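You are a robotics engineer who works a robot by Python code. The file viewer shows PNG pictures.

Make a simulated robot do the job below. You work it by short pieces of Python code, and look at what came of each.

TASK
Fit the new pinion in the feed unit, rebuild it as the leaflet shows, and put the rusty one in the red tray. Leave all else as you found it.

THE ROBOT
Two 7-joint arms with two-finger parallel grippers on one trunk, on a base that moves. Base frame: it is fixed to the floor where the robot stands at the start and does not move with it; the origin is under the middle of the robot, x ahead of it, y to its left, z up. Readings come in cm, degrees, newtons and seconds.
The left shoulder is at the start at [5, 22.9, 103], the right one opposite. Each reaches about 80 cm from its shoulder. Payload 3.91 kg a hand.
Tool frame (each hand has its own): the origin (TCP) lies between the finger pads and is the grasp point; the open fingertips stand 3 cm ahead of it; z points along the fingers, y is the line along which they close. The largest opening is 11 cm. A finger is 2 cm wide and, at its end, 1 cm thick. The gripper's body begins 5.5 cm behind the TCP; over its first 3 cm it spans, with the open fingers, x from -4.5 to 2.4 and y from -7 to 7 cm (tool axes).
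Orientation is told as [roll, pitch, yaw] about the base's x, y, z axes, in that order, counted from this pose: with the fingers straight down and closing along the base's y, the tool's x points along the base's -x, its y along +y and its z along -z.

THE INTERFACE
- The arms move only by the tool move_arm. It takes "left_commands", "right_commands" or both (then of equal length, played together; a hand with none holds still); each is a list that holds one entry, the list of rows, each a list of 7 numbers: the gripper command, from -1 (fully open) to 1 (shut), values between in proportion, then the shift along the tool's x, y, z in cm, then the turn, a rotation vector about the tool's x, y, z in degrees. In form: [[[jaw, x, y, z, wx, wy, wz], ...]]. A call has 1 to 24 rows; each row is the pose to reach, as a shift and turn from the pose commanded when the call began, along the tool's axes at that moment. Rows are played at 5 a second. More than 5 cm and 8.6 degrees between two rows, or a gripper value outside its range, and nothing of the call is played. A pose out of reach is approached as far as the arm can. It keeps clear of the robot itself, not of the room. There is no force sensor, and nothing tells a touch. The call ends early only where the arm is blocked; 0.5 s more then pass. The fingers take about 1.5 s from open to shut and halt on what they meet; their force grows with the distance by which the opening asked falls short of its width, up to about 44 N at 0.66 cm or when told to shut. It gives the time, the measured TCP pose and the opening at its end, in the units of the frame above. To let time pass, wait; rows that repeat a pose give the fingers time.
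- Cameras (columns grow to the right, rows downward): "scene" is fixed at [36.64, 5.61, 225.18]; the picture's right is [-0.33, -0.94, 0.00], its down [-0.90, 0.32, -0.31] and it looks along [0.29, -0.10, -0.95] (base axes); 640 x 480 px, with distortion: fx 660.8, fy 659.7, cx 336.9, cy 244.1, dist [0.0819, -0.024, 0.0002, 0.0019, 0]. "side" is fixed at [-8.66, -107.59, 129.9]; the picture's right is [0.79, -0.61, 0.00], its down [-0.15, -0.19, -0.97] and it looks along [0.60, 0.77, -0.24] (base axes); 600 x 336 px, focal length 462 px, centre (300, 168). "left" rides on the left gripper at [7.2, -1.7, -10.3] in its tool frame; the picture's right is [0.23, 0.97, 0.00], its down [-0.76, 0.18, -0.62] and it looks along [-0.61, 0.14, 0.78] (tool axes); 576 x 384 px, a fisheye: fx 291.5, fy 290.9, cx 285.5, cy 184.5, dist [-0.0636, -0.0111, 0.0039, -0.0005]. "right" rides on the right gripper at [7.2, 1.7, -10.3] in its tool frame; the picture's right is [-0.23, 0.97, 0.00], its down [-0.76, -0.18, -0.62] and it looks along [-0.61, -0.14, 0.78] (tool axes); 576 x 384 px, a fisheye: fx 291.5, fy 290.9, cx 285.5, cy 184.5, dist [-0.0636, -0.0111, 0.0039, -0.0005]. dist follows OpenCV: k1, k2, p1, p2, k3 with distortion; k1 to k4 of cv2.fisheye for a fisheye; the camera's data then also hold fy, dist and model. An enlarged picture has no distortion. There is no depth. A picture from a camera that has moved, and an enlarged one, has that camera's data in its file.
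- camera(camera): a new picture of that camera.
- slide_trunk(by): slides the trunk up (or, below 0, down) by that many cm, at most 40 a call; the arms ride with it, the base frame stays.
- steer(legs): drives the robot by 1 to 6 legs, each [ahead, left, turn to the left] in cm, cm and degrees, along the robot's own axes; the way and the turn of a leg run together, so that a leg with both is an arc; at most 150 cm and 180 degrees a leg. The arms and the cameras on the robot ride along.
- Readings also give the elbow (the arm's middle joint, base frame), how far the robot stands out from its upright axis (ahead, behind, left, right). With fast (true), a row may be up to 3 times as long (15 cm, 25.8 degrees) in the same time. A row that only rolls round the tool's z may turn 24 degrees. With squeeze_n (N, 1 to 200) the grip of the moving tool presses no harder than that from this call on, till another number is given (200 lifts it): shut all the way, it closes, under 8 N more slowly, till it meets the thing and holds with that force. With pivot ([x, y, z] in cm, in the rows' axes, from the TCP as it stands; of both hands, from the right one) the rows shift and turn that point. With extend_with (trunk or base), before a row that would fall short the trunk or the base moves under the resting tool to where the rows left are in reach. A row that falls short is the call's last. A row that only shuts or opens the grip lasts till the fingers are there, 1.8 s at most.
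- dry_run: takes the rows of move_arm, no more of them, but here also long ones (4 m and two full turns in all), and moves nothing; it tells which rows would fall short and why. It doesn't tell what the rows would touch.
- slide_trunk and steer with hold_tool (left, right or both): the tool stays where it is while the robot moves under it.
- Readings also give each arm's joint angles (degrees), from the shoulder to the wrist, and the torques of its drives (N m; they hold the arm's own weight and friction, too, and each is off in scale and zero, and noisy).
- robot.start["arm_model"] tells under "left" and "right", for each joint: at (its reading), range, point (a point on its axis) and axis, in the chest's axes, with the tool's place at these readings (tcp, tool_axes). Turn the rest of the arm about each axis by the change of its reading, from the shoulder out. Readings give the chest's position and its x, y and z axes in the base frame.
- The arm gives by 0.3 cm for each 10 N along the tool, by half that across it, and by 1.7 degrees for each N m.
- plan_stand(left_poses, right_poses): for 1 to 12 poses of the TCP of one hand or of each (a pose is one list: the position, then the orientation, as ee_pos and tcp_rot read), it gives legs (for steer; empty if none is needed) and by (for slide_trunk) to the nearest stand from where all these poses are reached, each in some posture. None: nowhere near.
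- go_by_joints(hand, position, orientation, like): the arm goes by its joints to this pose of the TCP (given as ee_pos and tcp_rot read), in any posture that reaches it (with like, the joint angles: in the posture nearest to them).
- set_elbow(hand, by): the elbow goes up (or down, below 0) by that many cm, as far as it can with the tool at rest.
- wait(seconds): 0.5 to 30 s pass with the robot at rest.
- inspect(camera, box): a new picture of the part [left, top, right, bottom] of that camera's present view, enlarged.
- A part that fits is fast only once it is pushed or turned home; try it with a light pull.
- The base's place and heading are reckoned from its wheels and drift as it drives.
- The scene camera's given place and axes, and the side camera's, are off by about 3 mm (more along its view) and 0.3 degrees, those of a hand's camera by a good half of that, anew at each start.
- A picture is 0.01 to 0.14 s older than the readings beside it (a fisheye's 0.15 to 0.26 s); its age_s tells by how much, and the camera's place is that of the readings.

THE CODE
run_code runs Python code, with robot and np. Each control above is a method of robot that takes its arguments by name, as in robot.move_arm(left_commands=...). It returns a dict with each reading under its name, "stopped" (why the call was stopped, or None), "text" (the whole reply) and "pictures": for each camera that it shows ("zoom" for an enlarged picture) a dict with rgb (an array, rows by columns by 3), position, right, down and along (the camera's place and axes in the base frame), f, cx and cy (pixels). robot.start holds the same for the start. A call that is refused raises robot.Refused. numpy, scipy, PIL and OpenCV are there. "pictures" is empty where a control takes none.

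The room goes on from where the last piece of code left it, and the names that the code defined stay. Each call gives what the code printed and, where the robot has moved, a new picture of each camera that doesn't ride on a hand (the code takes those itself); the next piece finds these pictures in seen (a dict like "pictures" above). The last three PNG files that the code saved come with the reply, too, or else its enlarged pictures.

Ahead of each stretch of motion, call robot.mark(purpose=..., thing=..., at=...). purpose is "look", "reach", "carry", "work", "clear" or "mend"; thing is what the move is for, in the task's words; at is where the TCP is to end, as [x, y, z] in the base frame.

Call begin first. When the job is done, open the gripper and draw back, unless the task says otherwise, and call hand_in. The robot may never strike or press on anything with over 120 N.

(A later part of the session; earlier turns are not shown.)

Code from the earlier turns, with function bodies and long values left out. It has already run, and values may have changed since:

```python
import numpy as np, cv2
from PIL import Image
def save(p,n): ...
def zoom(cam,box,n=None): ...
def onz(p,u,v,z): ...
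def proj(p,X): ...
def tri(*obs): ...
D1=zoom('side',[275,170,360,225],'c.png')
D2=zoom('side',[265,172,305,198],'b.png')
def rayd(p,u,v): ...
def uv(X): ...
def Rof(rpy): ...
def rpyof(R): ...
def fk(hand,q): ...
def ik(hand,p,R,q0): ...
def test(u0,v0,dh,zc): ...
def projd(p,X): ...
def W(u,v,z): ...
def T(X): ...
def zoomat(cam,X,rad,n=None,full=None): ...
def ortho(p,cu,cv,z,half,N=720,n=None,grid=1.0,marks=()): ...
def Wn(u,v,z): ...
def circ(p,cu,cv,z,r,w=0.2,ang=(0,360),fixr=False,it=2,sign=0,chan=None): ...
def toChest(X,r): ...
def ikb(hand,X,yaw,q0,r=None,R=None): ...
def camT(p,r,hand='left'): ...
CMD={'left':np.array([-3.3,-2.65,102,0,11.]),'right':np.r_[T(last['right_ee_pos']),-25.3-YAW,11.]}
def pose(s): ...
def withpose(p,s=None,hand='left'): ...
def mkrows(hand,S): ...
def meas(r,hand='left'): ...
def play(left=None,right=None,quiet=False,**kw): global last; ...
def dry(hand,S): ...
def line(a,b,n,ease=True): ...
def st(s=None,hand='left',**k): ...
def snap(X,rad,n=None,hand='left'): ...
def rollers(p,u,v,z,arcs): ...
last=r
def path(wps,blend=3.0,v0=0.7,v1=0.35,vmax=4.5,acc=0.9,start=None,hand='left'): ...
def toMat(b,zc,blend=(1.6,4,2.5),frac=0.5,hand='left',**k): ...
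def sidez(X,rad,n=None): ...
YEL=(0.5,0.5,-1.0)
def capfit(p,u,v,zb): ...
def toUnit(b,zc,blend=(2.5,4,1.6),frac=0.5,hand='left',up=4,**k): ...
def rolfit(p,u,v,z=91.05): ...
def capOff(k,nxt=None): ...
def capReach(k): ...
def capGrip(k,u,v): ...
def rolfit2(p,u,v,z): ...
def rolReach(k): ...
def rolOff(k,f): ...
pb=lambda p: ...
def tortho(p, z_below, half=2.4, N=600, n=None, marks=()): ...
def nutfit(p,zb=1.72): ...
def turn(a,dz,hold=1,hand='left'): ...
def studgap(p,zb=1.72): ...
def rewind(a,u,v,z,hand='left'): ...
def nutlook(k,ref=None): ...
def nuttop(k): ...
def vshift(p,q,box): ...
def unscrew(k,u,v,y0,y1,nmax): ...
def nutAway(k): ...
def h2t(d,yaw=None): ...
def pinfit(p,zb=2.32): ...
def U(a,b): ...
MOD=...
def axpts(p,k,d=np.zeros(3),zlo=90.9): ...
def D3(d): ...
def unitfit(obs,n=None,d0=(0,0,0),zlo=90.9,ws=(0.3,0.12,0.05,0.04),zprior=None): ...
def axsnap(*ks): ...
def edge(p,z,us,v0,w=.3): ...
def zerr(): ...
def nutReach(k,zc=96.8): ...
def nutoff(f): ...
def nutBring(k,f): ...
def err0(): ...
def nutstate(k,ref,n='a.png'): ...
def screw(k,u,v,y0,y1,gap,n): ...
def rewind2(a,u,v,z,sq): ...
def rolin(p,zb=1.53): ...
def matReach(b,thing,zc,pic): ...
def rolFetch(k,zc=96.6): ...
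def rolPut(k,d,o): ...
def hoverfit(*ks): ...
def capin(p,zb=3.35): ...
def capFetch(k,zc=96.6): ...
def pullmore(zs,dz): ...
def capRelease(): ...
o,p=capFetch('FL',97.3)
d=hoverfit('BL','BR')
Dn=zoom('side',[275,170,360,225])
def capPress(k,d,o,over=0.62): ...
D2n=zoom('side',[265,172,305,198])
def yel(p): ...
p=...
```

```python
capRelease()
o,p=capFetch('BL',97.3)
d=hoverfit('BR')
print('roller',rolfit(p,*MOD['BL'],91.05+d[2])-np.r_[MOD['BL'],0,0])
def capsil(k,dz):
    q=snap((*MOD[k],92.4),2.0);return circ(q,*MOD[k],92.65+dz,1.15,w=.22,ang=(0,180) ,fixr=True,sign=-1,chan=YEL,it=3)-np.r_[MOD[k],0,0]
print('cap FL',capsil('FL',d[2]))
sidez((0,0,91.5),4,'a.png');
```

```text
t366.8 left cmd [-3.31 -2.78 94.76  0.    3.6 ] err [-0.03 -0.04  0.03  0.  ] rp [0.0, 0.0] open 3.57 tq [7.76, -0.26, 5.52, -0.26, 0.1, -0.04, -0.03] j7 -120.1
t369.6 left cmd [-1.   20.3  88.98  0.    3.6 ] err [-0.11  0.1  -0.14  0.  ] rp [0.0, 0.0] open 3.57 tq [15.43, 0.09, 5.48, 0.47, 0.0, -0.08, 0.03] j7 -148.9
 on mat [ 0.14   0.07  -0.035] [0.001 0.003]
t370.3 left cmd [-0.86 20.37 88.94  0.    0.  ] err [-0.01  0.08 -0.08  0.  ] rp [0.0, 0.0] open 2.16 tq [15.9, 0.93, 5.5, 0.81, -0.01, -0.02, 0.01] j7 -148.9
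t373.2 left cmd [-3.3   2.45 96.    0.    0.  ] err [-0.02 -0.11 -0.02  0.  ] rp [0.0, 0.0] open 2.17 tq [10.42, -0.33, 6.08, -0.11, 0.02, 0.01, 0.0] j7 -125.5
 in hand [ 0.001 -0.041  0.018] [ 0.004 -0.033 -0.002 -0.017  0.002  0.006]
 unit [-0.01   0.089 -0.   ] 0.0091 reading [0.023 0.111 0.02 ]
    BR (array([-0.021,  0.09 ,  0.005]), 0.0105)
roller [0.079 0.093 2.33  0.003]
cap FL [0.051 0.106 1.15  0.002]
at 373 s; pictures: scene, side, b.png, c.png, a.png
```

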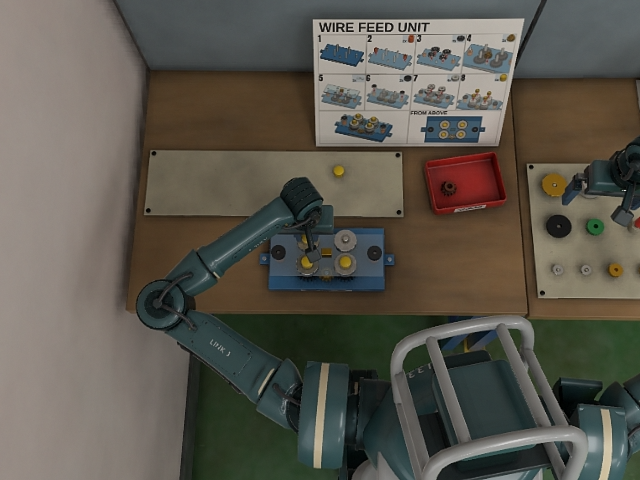

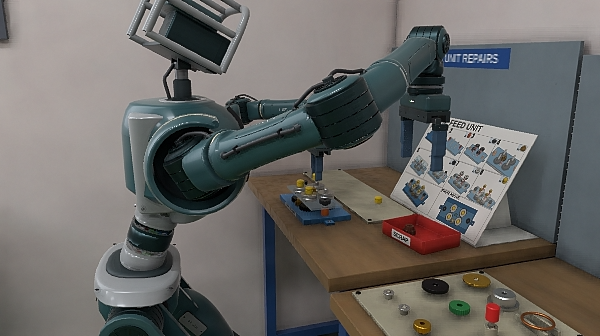

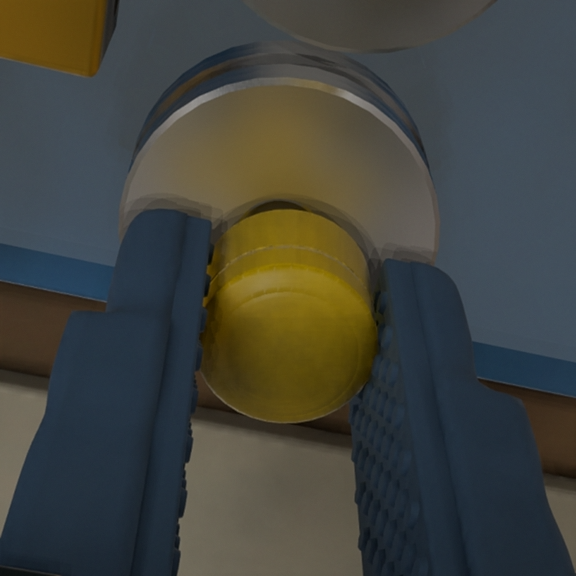

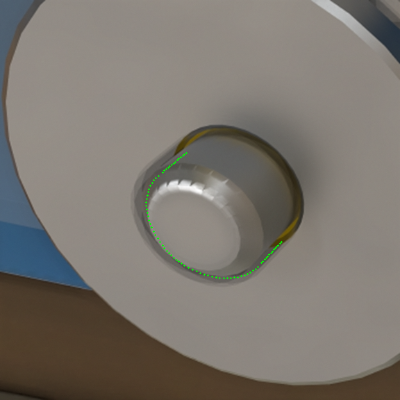

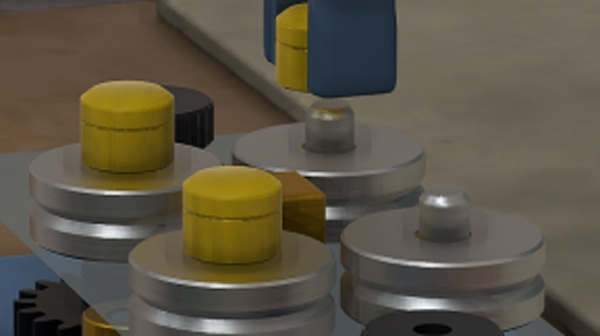

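```python
res=capPress('BL',np.array([0.05,0.10,0.0]),o)
Dn=zoom('side',[275,170,360,225]);Image.fromarray(np.vstack([D1['rgb'],Dn['rgb']])).save('c.png')
for p in (D1,Dn):
    c=yel(p)[35:105,275:279].mean(1);t=c.max()/2;i=np.where(c>t)[0];print(i.min()+35,i.max()+35)
```

```text
t374.3 left cmd [-3.25  2.59 95.2   0.    0.  ] err [-0.02 -0.02  0.11  0.  ] rp [0.0, 0.0] open 2.17 tq [9.6, 0.06, 5.94, 0.09, -0.08, -0.12, -0.04] j7 -125.6
t375.6 left cmd [-3.25  2.59 93.84  0.    0.  ] err [-0.07  0.09  0.51  0.  ] rp [0.1, -0.1] open 2.17 tq [6.47, -1.03, 3.26, 0.1, -0.2, -0.62, 0.01] j7 -125.7
 pressed: roller [-3.228  2.511] cap [-3.258  2.568 -3.256  2.593] gap gauge 0.056 dtq -5.8
t376.7 left cmd [-3.25  2.59 94.65  0.    0.  ] err [-0.07  0.09 -0.29  0.  ] rp [0.1, 0.1] open 2.17 tq [11.58, 0.33, 7.46, -0.69, -0.43, -0.2, -0.03] j7 -125.6
 pulled: roller [-3.224  2.509] cap [-3.254  2.566 -3.252  2.59 ] rise 0.002 dtq 3.5
54 104
55 104
at 377 s; pictures: scene, side, a.png, c.png
```

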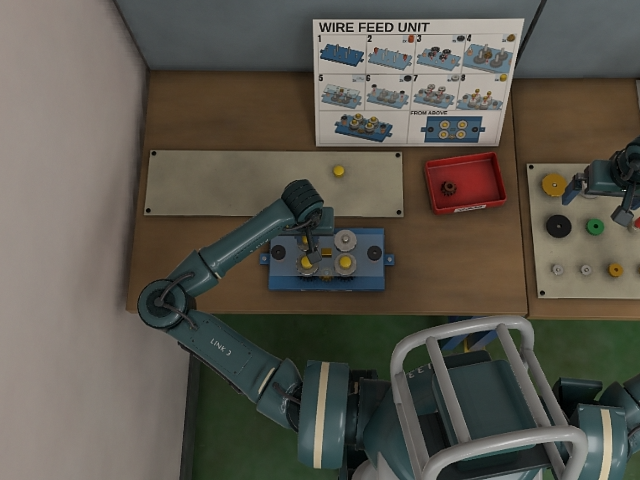

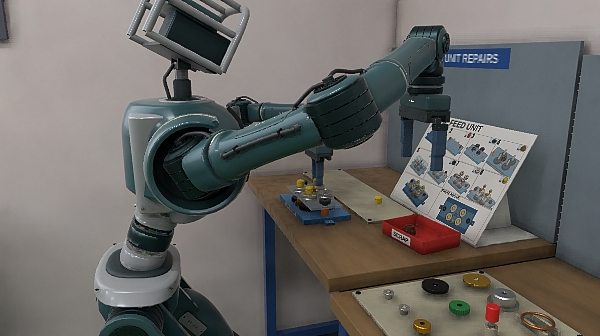

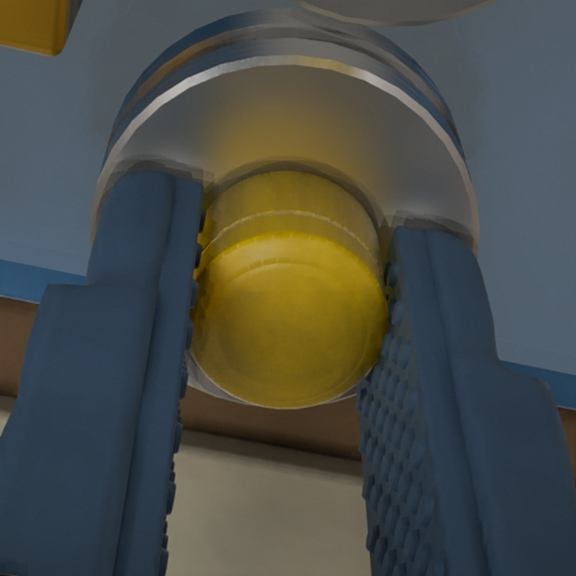

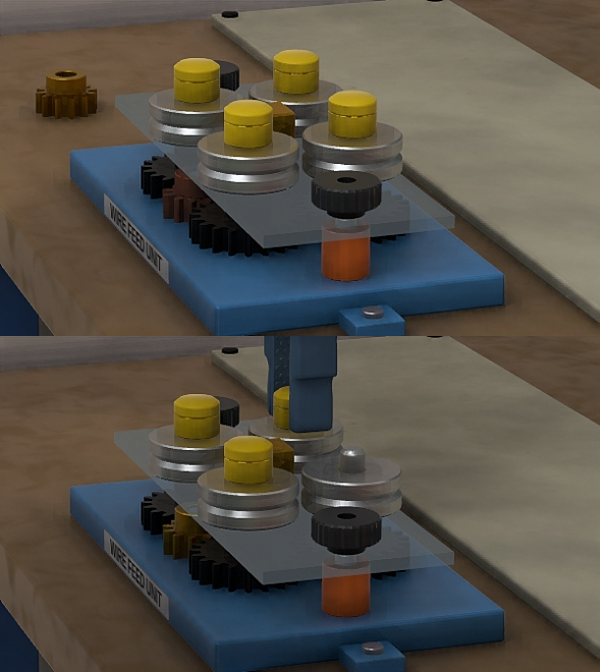

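```python
capRelease()
o,p=capFetch('BR',97.3)
e0=err0()/0.6;dz=e0[2]*0.6-0.02;print('reading',e0)
rf=rolfit(p,*MOD['BR'],91.05+dz)-np.r_[MOD['BR'],0,0];print('roller',rf)
cf=capsil('FR',dz);print('cap FR',cf)
print('cap BL',capsil('BL',dz),'cap FL',capsil('FL',dz))
sidez((0,0,91.5),4,'a.png');
```

```text
t377.3 left cmd [-3.25  2.59 94.65  0.    3.6 ] err [-0.14  0.11 -0.04  0.  ] rp [0.1, 0.1] open 3.58 tq [10.6, -0.54, 5.88, -0.09, 0.05, -0.01, -0.01] j7 -125.8
t380.0 left cmd [ 3.5  20.3  88.98  0.    3.6 ] err [-0.01 -0.03  0.07  0.  ] rp [0.1, 0.1] open 3.58 tq [16.26, 0.73, 5.61, 0.72, -0.01, -0.03, 0.05] j7 -144.4
 on mat [-0.126 -0.029 -0.061] [0.002 0.003]
t381.1 left cmd [ 3.37 20.27 88.92  0.    0.  ] err [0.05 0.08 0.14 0.  ] rp [0.1, 0.1] open 2.18 tq [16.22, -0.05, 5.4, 0.34, 0.01, -0.01, -0.01] j7 -144.6
t384.0 left cmd [ 4.7   2.34 96.    0.    0.  ] err [-0.01 -0.12  0.09  0.  ] rp [0.1, 0.1] open 2.16 tq [11.4, -0.61, 5.93, -0.19, -0.01, -0.03, -0.02] j7 -113.3
 in hand [ 0.007 -0.016 -0.048] [ 0.01  -0.038  0.005 -0.039  0.002  0.005]
reading [ 0.012  0.124 -0.09 ]
roller [0.039 0.121 2.33  0.004]
cap FR [0.059 0.124 1.15  0.004]
cap BL [-0.036  0.191  1.15   0.008] cap FL [-0.026  0.12   1.15   0.006]
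at 384 s; pictures: scene, side, b.png, a.png
```

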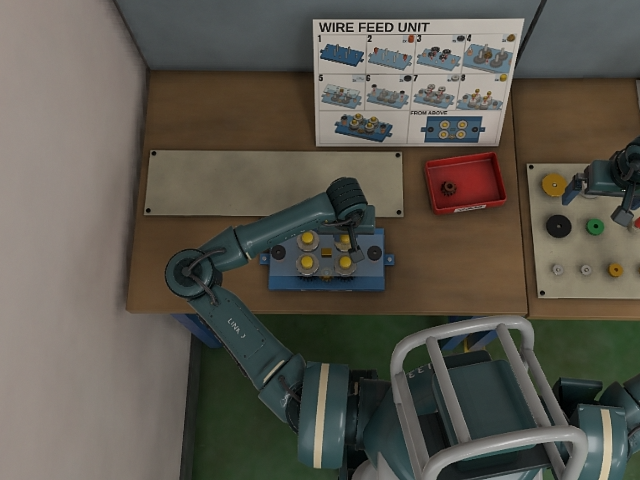

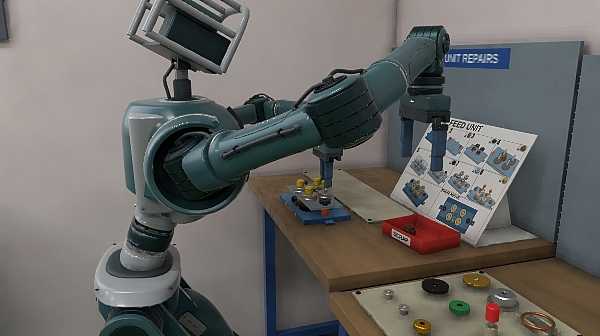

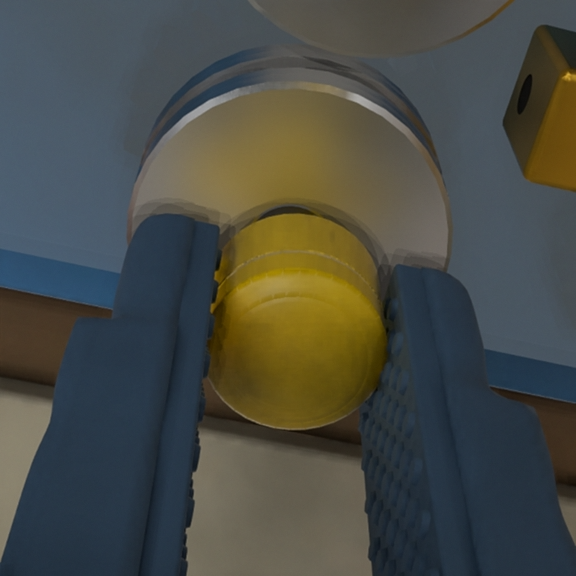

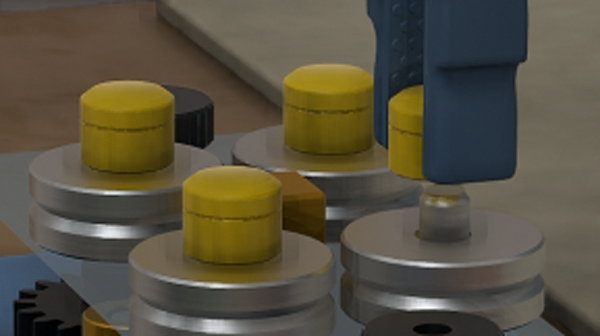

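```python
res=capPress('BR',np.array([0.04,0.11,-0.03]),o)
Dn=zoom('side',[275,170,360,225]);Image.fromarray(np.vstack([D1['rgb'],Dn['rgb']])).save('c.png')
for p in (D1,Dn):
    c=yel(p)[75:145,330:334].mean(1);t=c.max()/2;i=np.where(c>t)[0];print(i.min()+75,i.max()+75)
```

```text
t385.1 left cmd [ 4.73  2.47 95.2   0.    0.  ] err [-0.13 -0.09  0.04  0.  ] rp [0.1, 0.1] open 2.16 tq [11.18, 0.43, 6.12, 0.32, -0.05, -0.1, -0.02] j7 -113.4
t386.4 left cmd [ 4.73  2.47 93.88  0.    0.  ] err [-0.08 -0.08  0.62  0.  ] rp [0.1, 0.1] open 2.16 tq [7.56, -0.7, 2.77, -0.23, -0.33, -0.66, 0.0] j7 -113.6
 pressed: roller [4.709 2.4  ] cap [4.729 2.45  4.731 2.468] gap gauge 0.050 dtq -7.0
t387.5 left cmd [ 4.73  2.47 94.69  0.    0.  ] err [-0.1  -0.08 -0.18  0.  ] rp [0.1, 0.1] open 2.16 tq [13.2, 0.39, 7.52, -0.29, -0.1, 0.08, 0.03] j7 -113.4
 pulled: roller [4.711 2.398] cap [4.729 2.449 4.731 2.468] rise 0.003 dtq 3.4
96 129
96 132
at 388 s; pictures: scene, side, a.png, c.png
```

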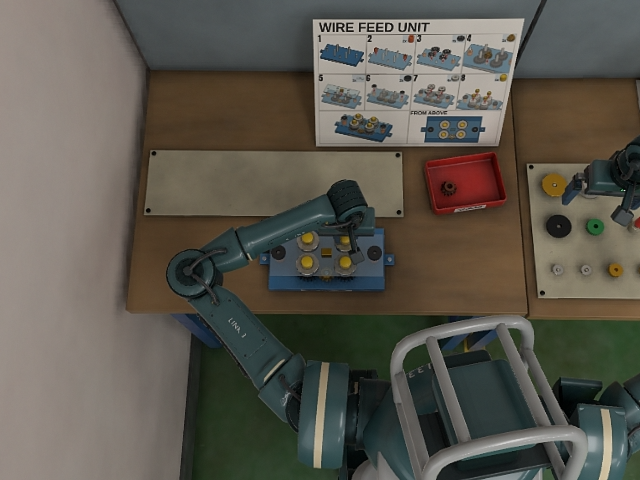

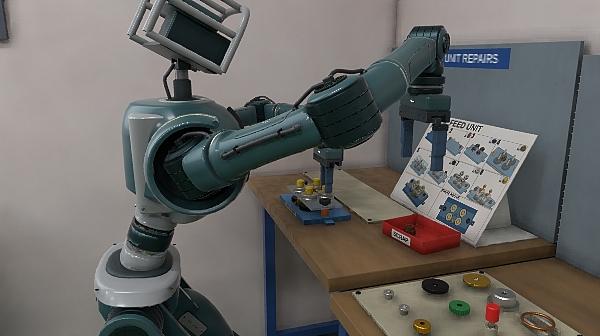

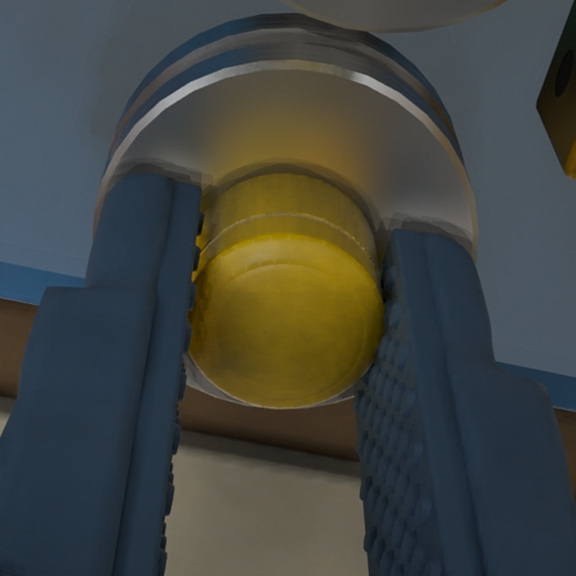

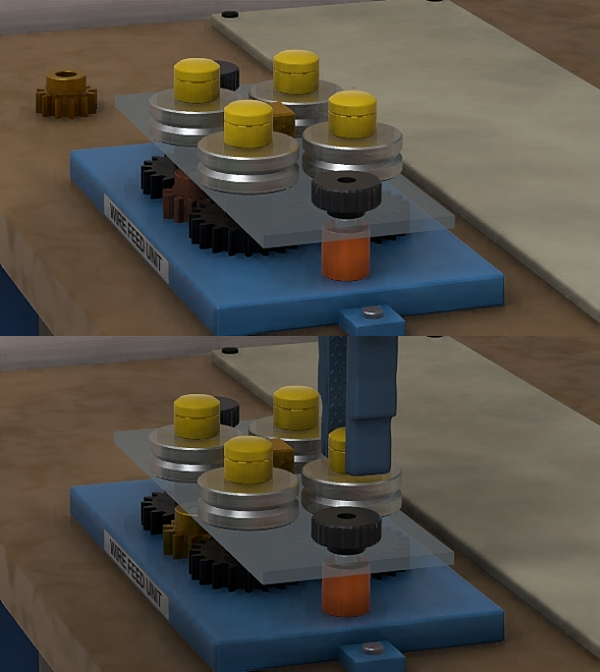

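```python
b=np.array([-15,-4,110,0,11.])
robot.mark(purpose='clear',thing='feed unit',at=W(*b[:3]).tolist())
play([st(w=3.8)])
a=CMD['left']
S=path([st(a,z=101,w=4.5),b],blend=(3.0,),v0=0.9,v1=0.6,acc=1.0)
print(dry('left',S));play(S+[S[-1]])
Dn=zoom('side',[275,170,360,225]);Image.fromarray(np.vstack([D1['rgb'],Dn['rgb']])).save('a.png')
zoom('scene',[250,210,410,310],'b.png')
s0=robot.start['pictures']['scene']['rgb'];s1=robot.camera(camera='scene')['pictures']['scene']['rgb']
Image.fromarray(np.vstack([cv2.resize(x[10:325,120:640],None,fx=1.6,fy=1.6) for x in (s0,s1)])).save('c.png')
```

```text
t388.8 left cmd [ 4.73  2.47 94.69  0.    3.8 ] err [-0.02 -0.05  0.02  0.  ] rp [0.1, 0.1] open 3.76 tq [11.02, -0.32, 5.82, -0.06, -0.04, -0.09, -0.02] j7 -113.5
every row is in reach
t392.2 left cmd [-15.  -4. 110.   0.  11.] err [ 0.01  0.03  0.15 -0.1 ] rp [0.1, -0.1] open 10.8 tq [6.75, -6.04, 5.5, -1.22, 0.08, 0.05, 0.07] j7 -140.9
at 392 s; pictures: scene, side, a.png, b.png, c.png
```

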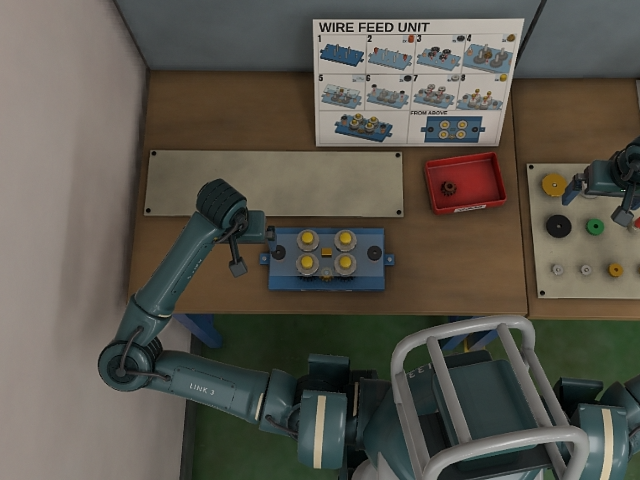

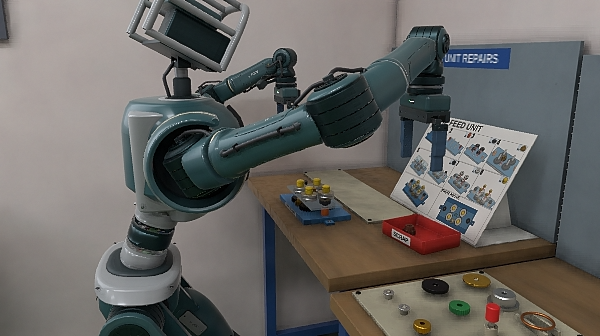

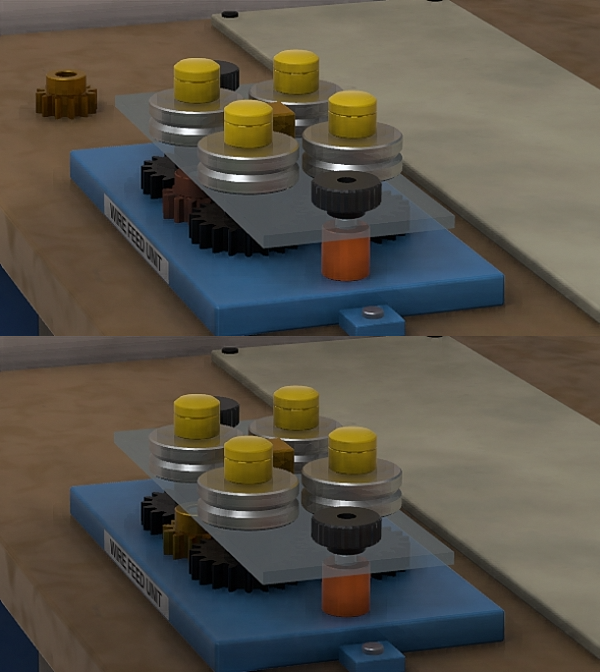

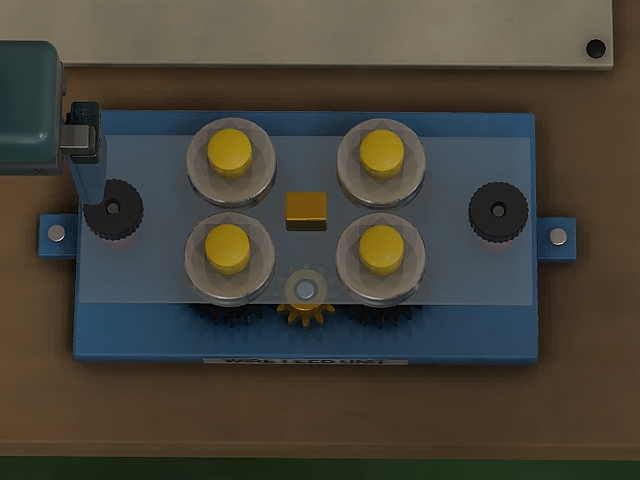

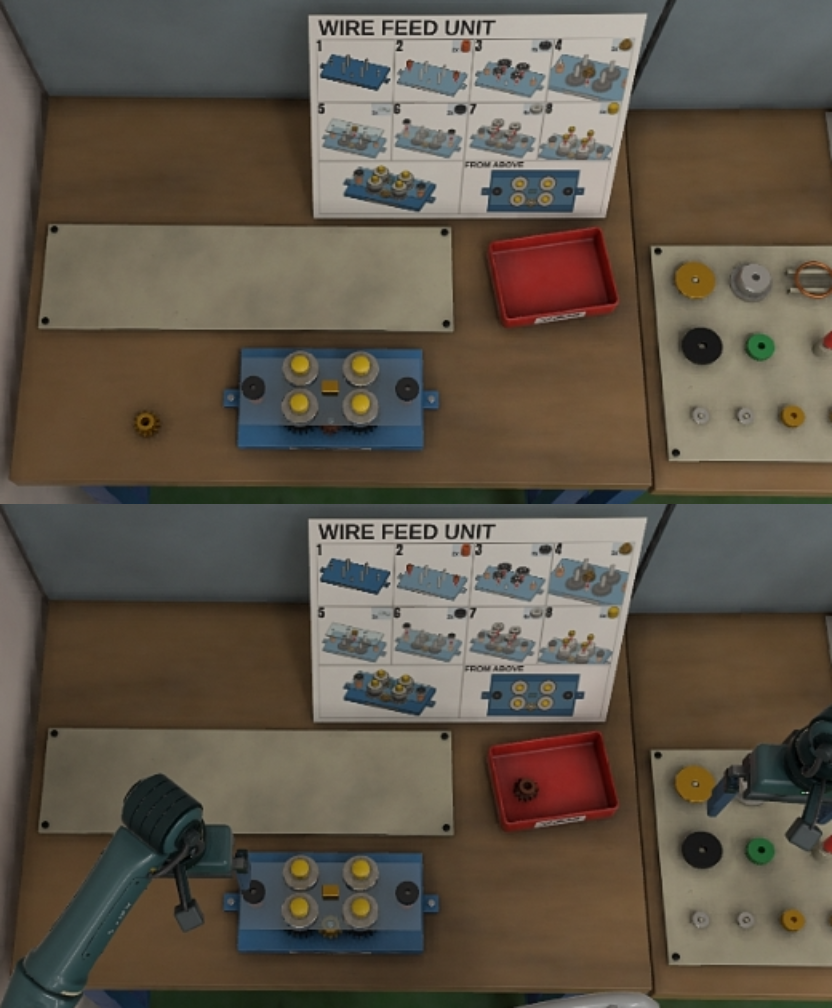

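Request:
hand_in()

```text
Handed in.
```

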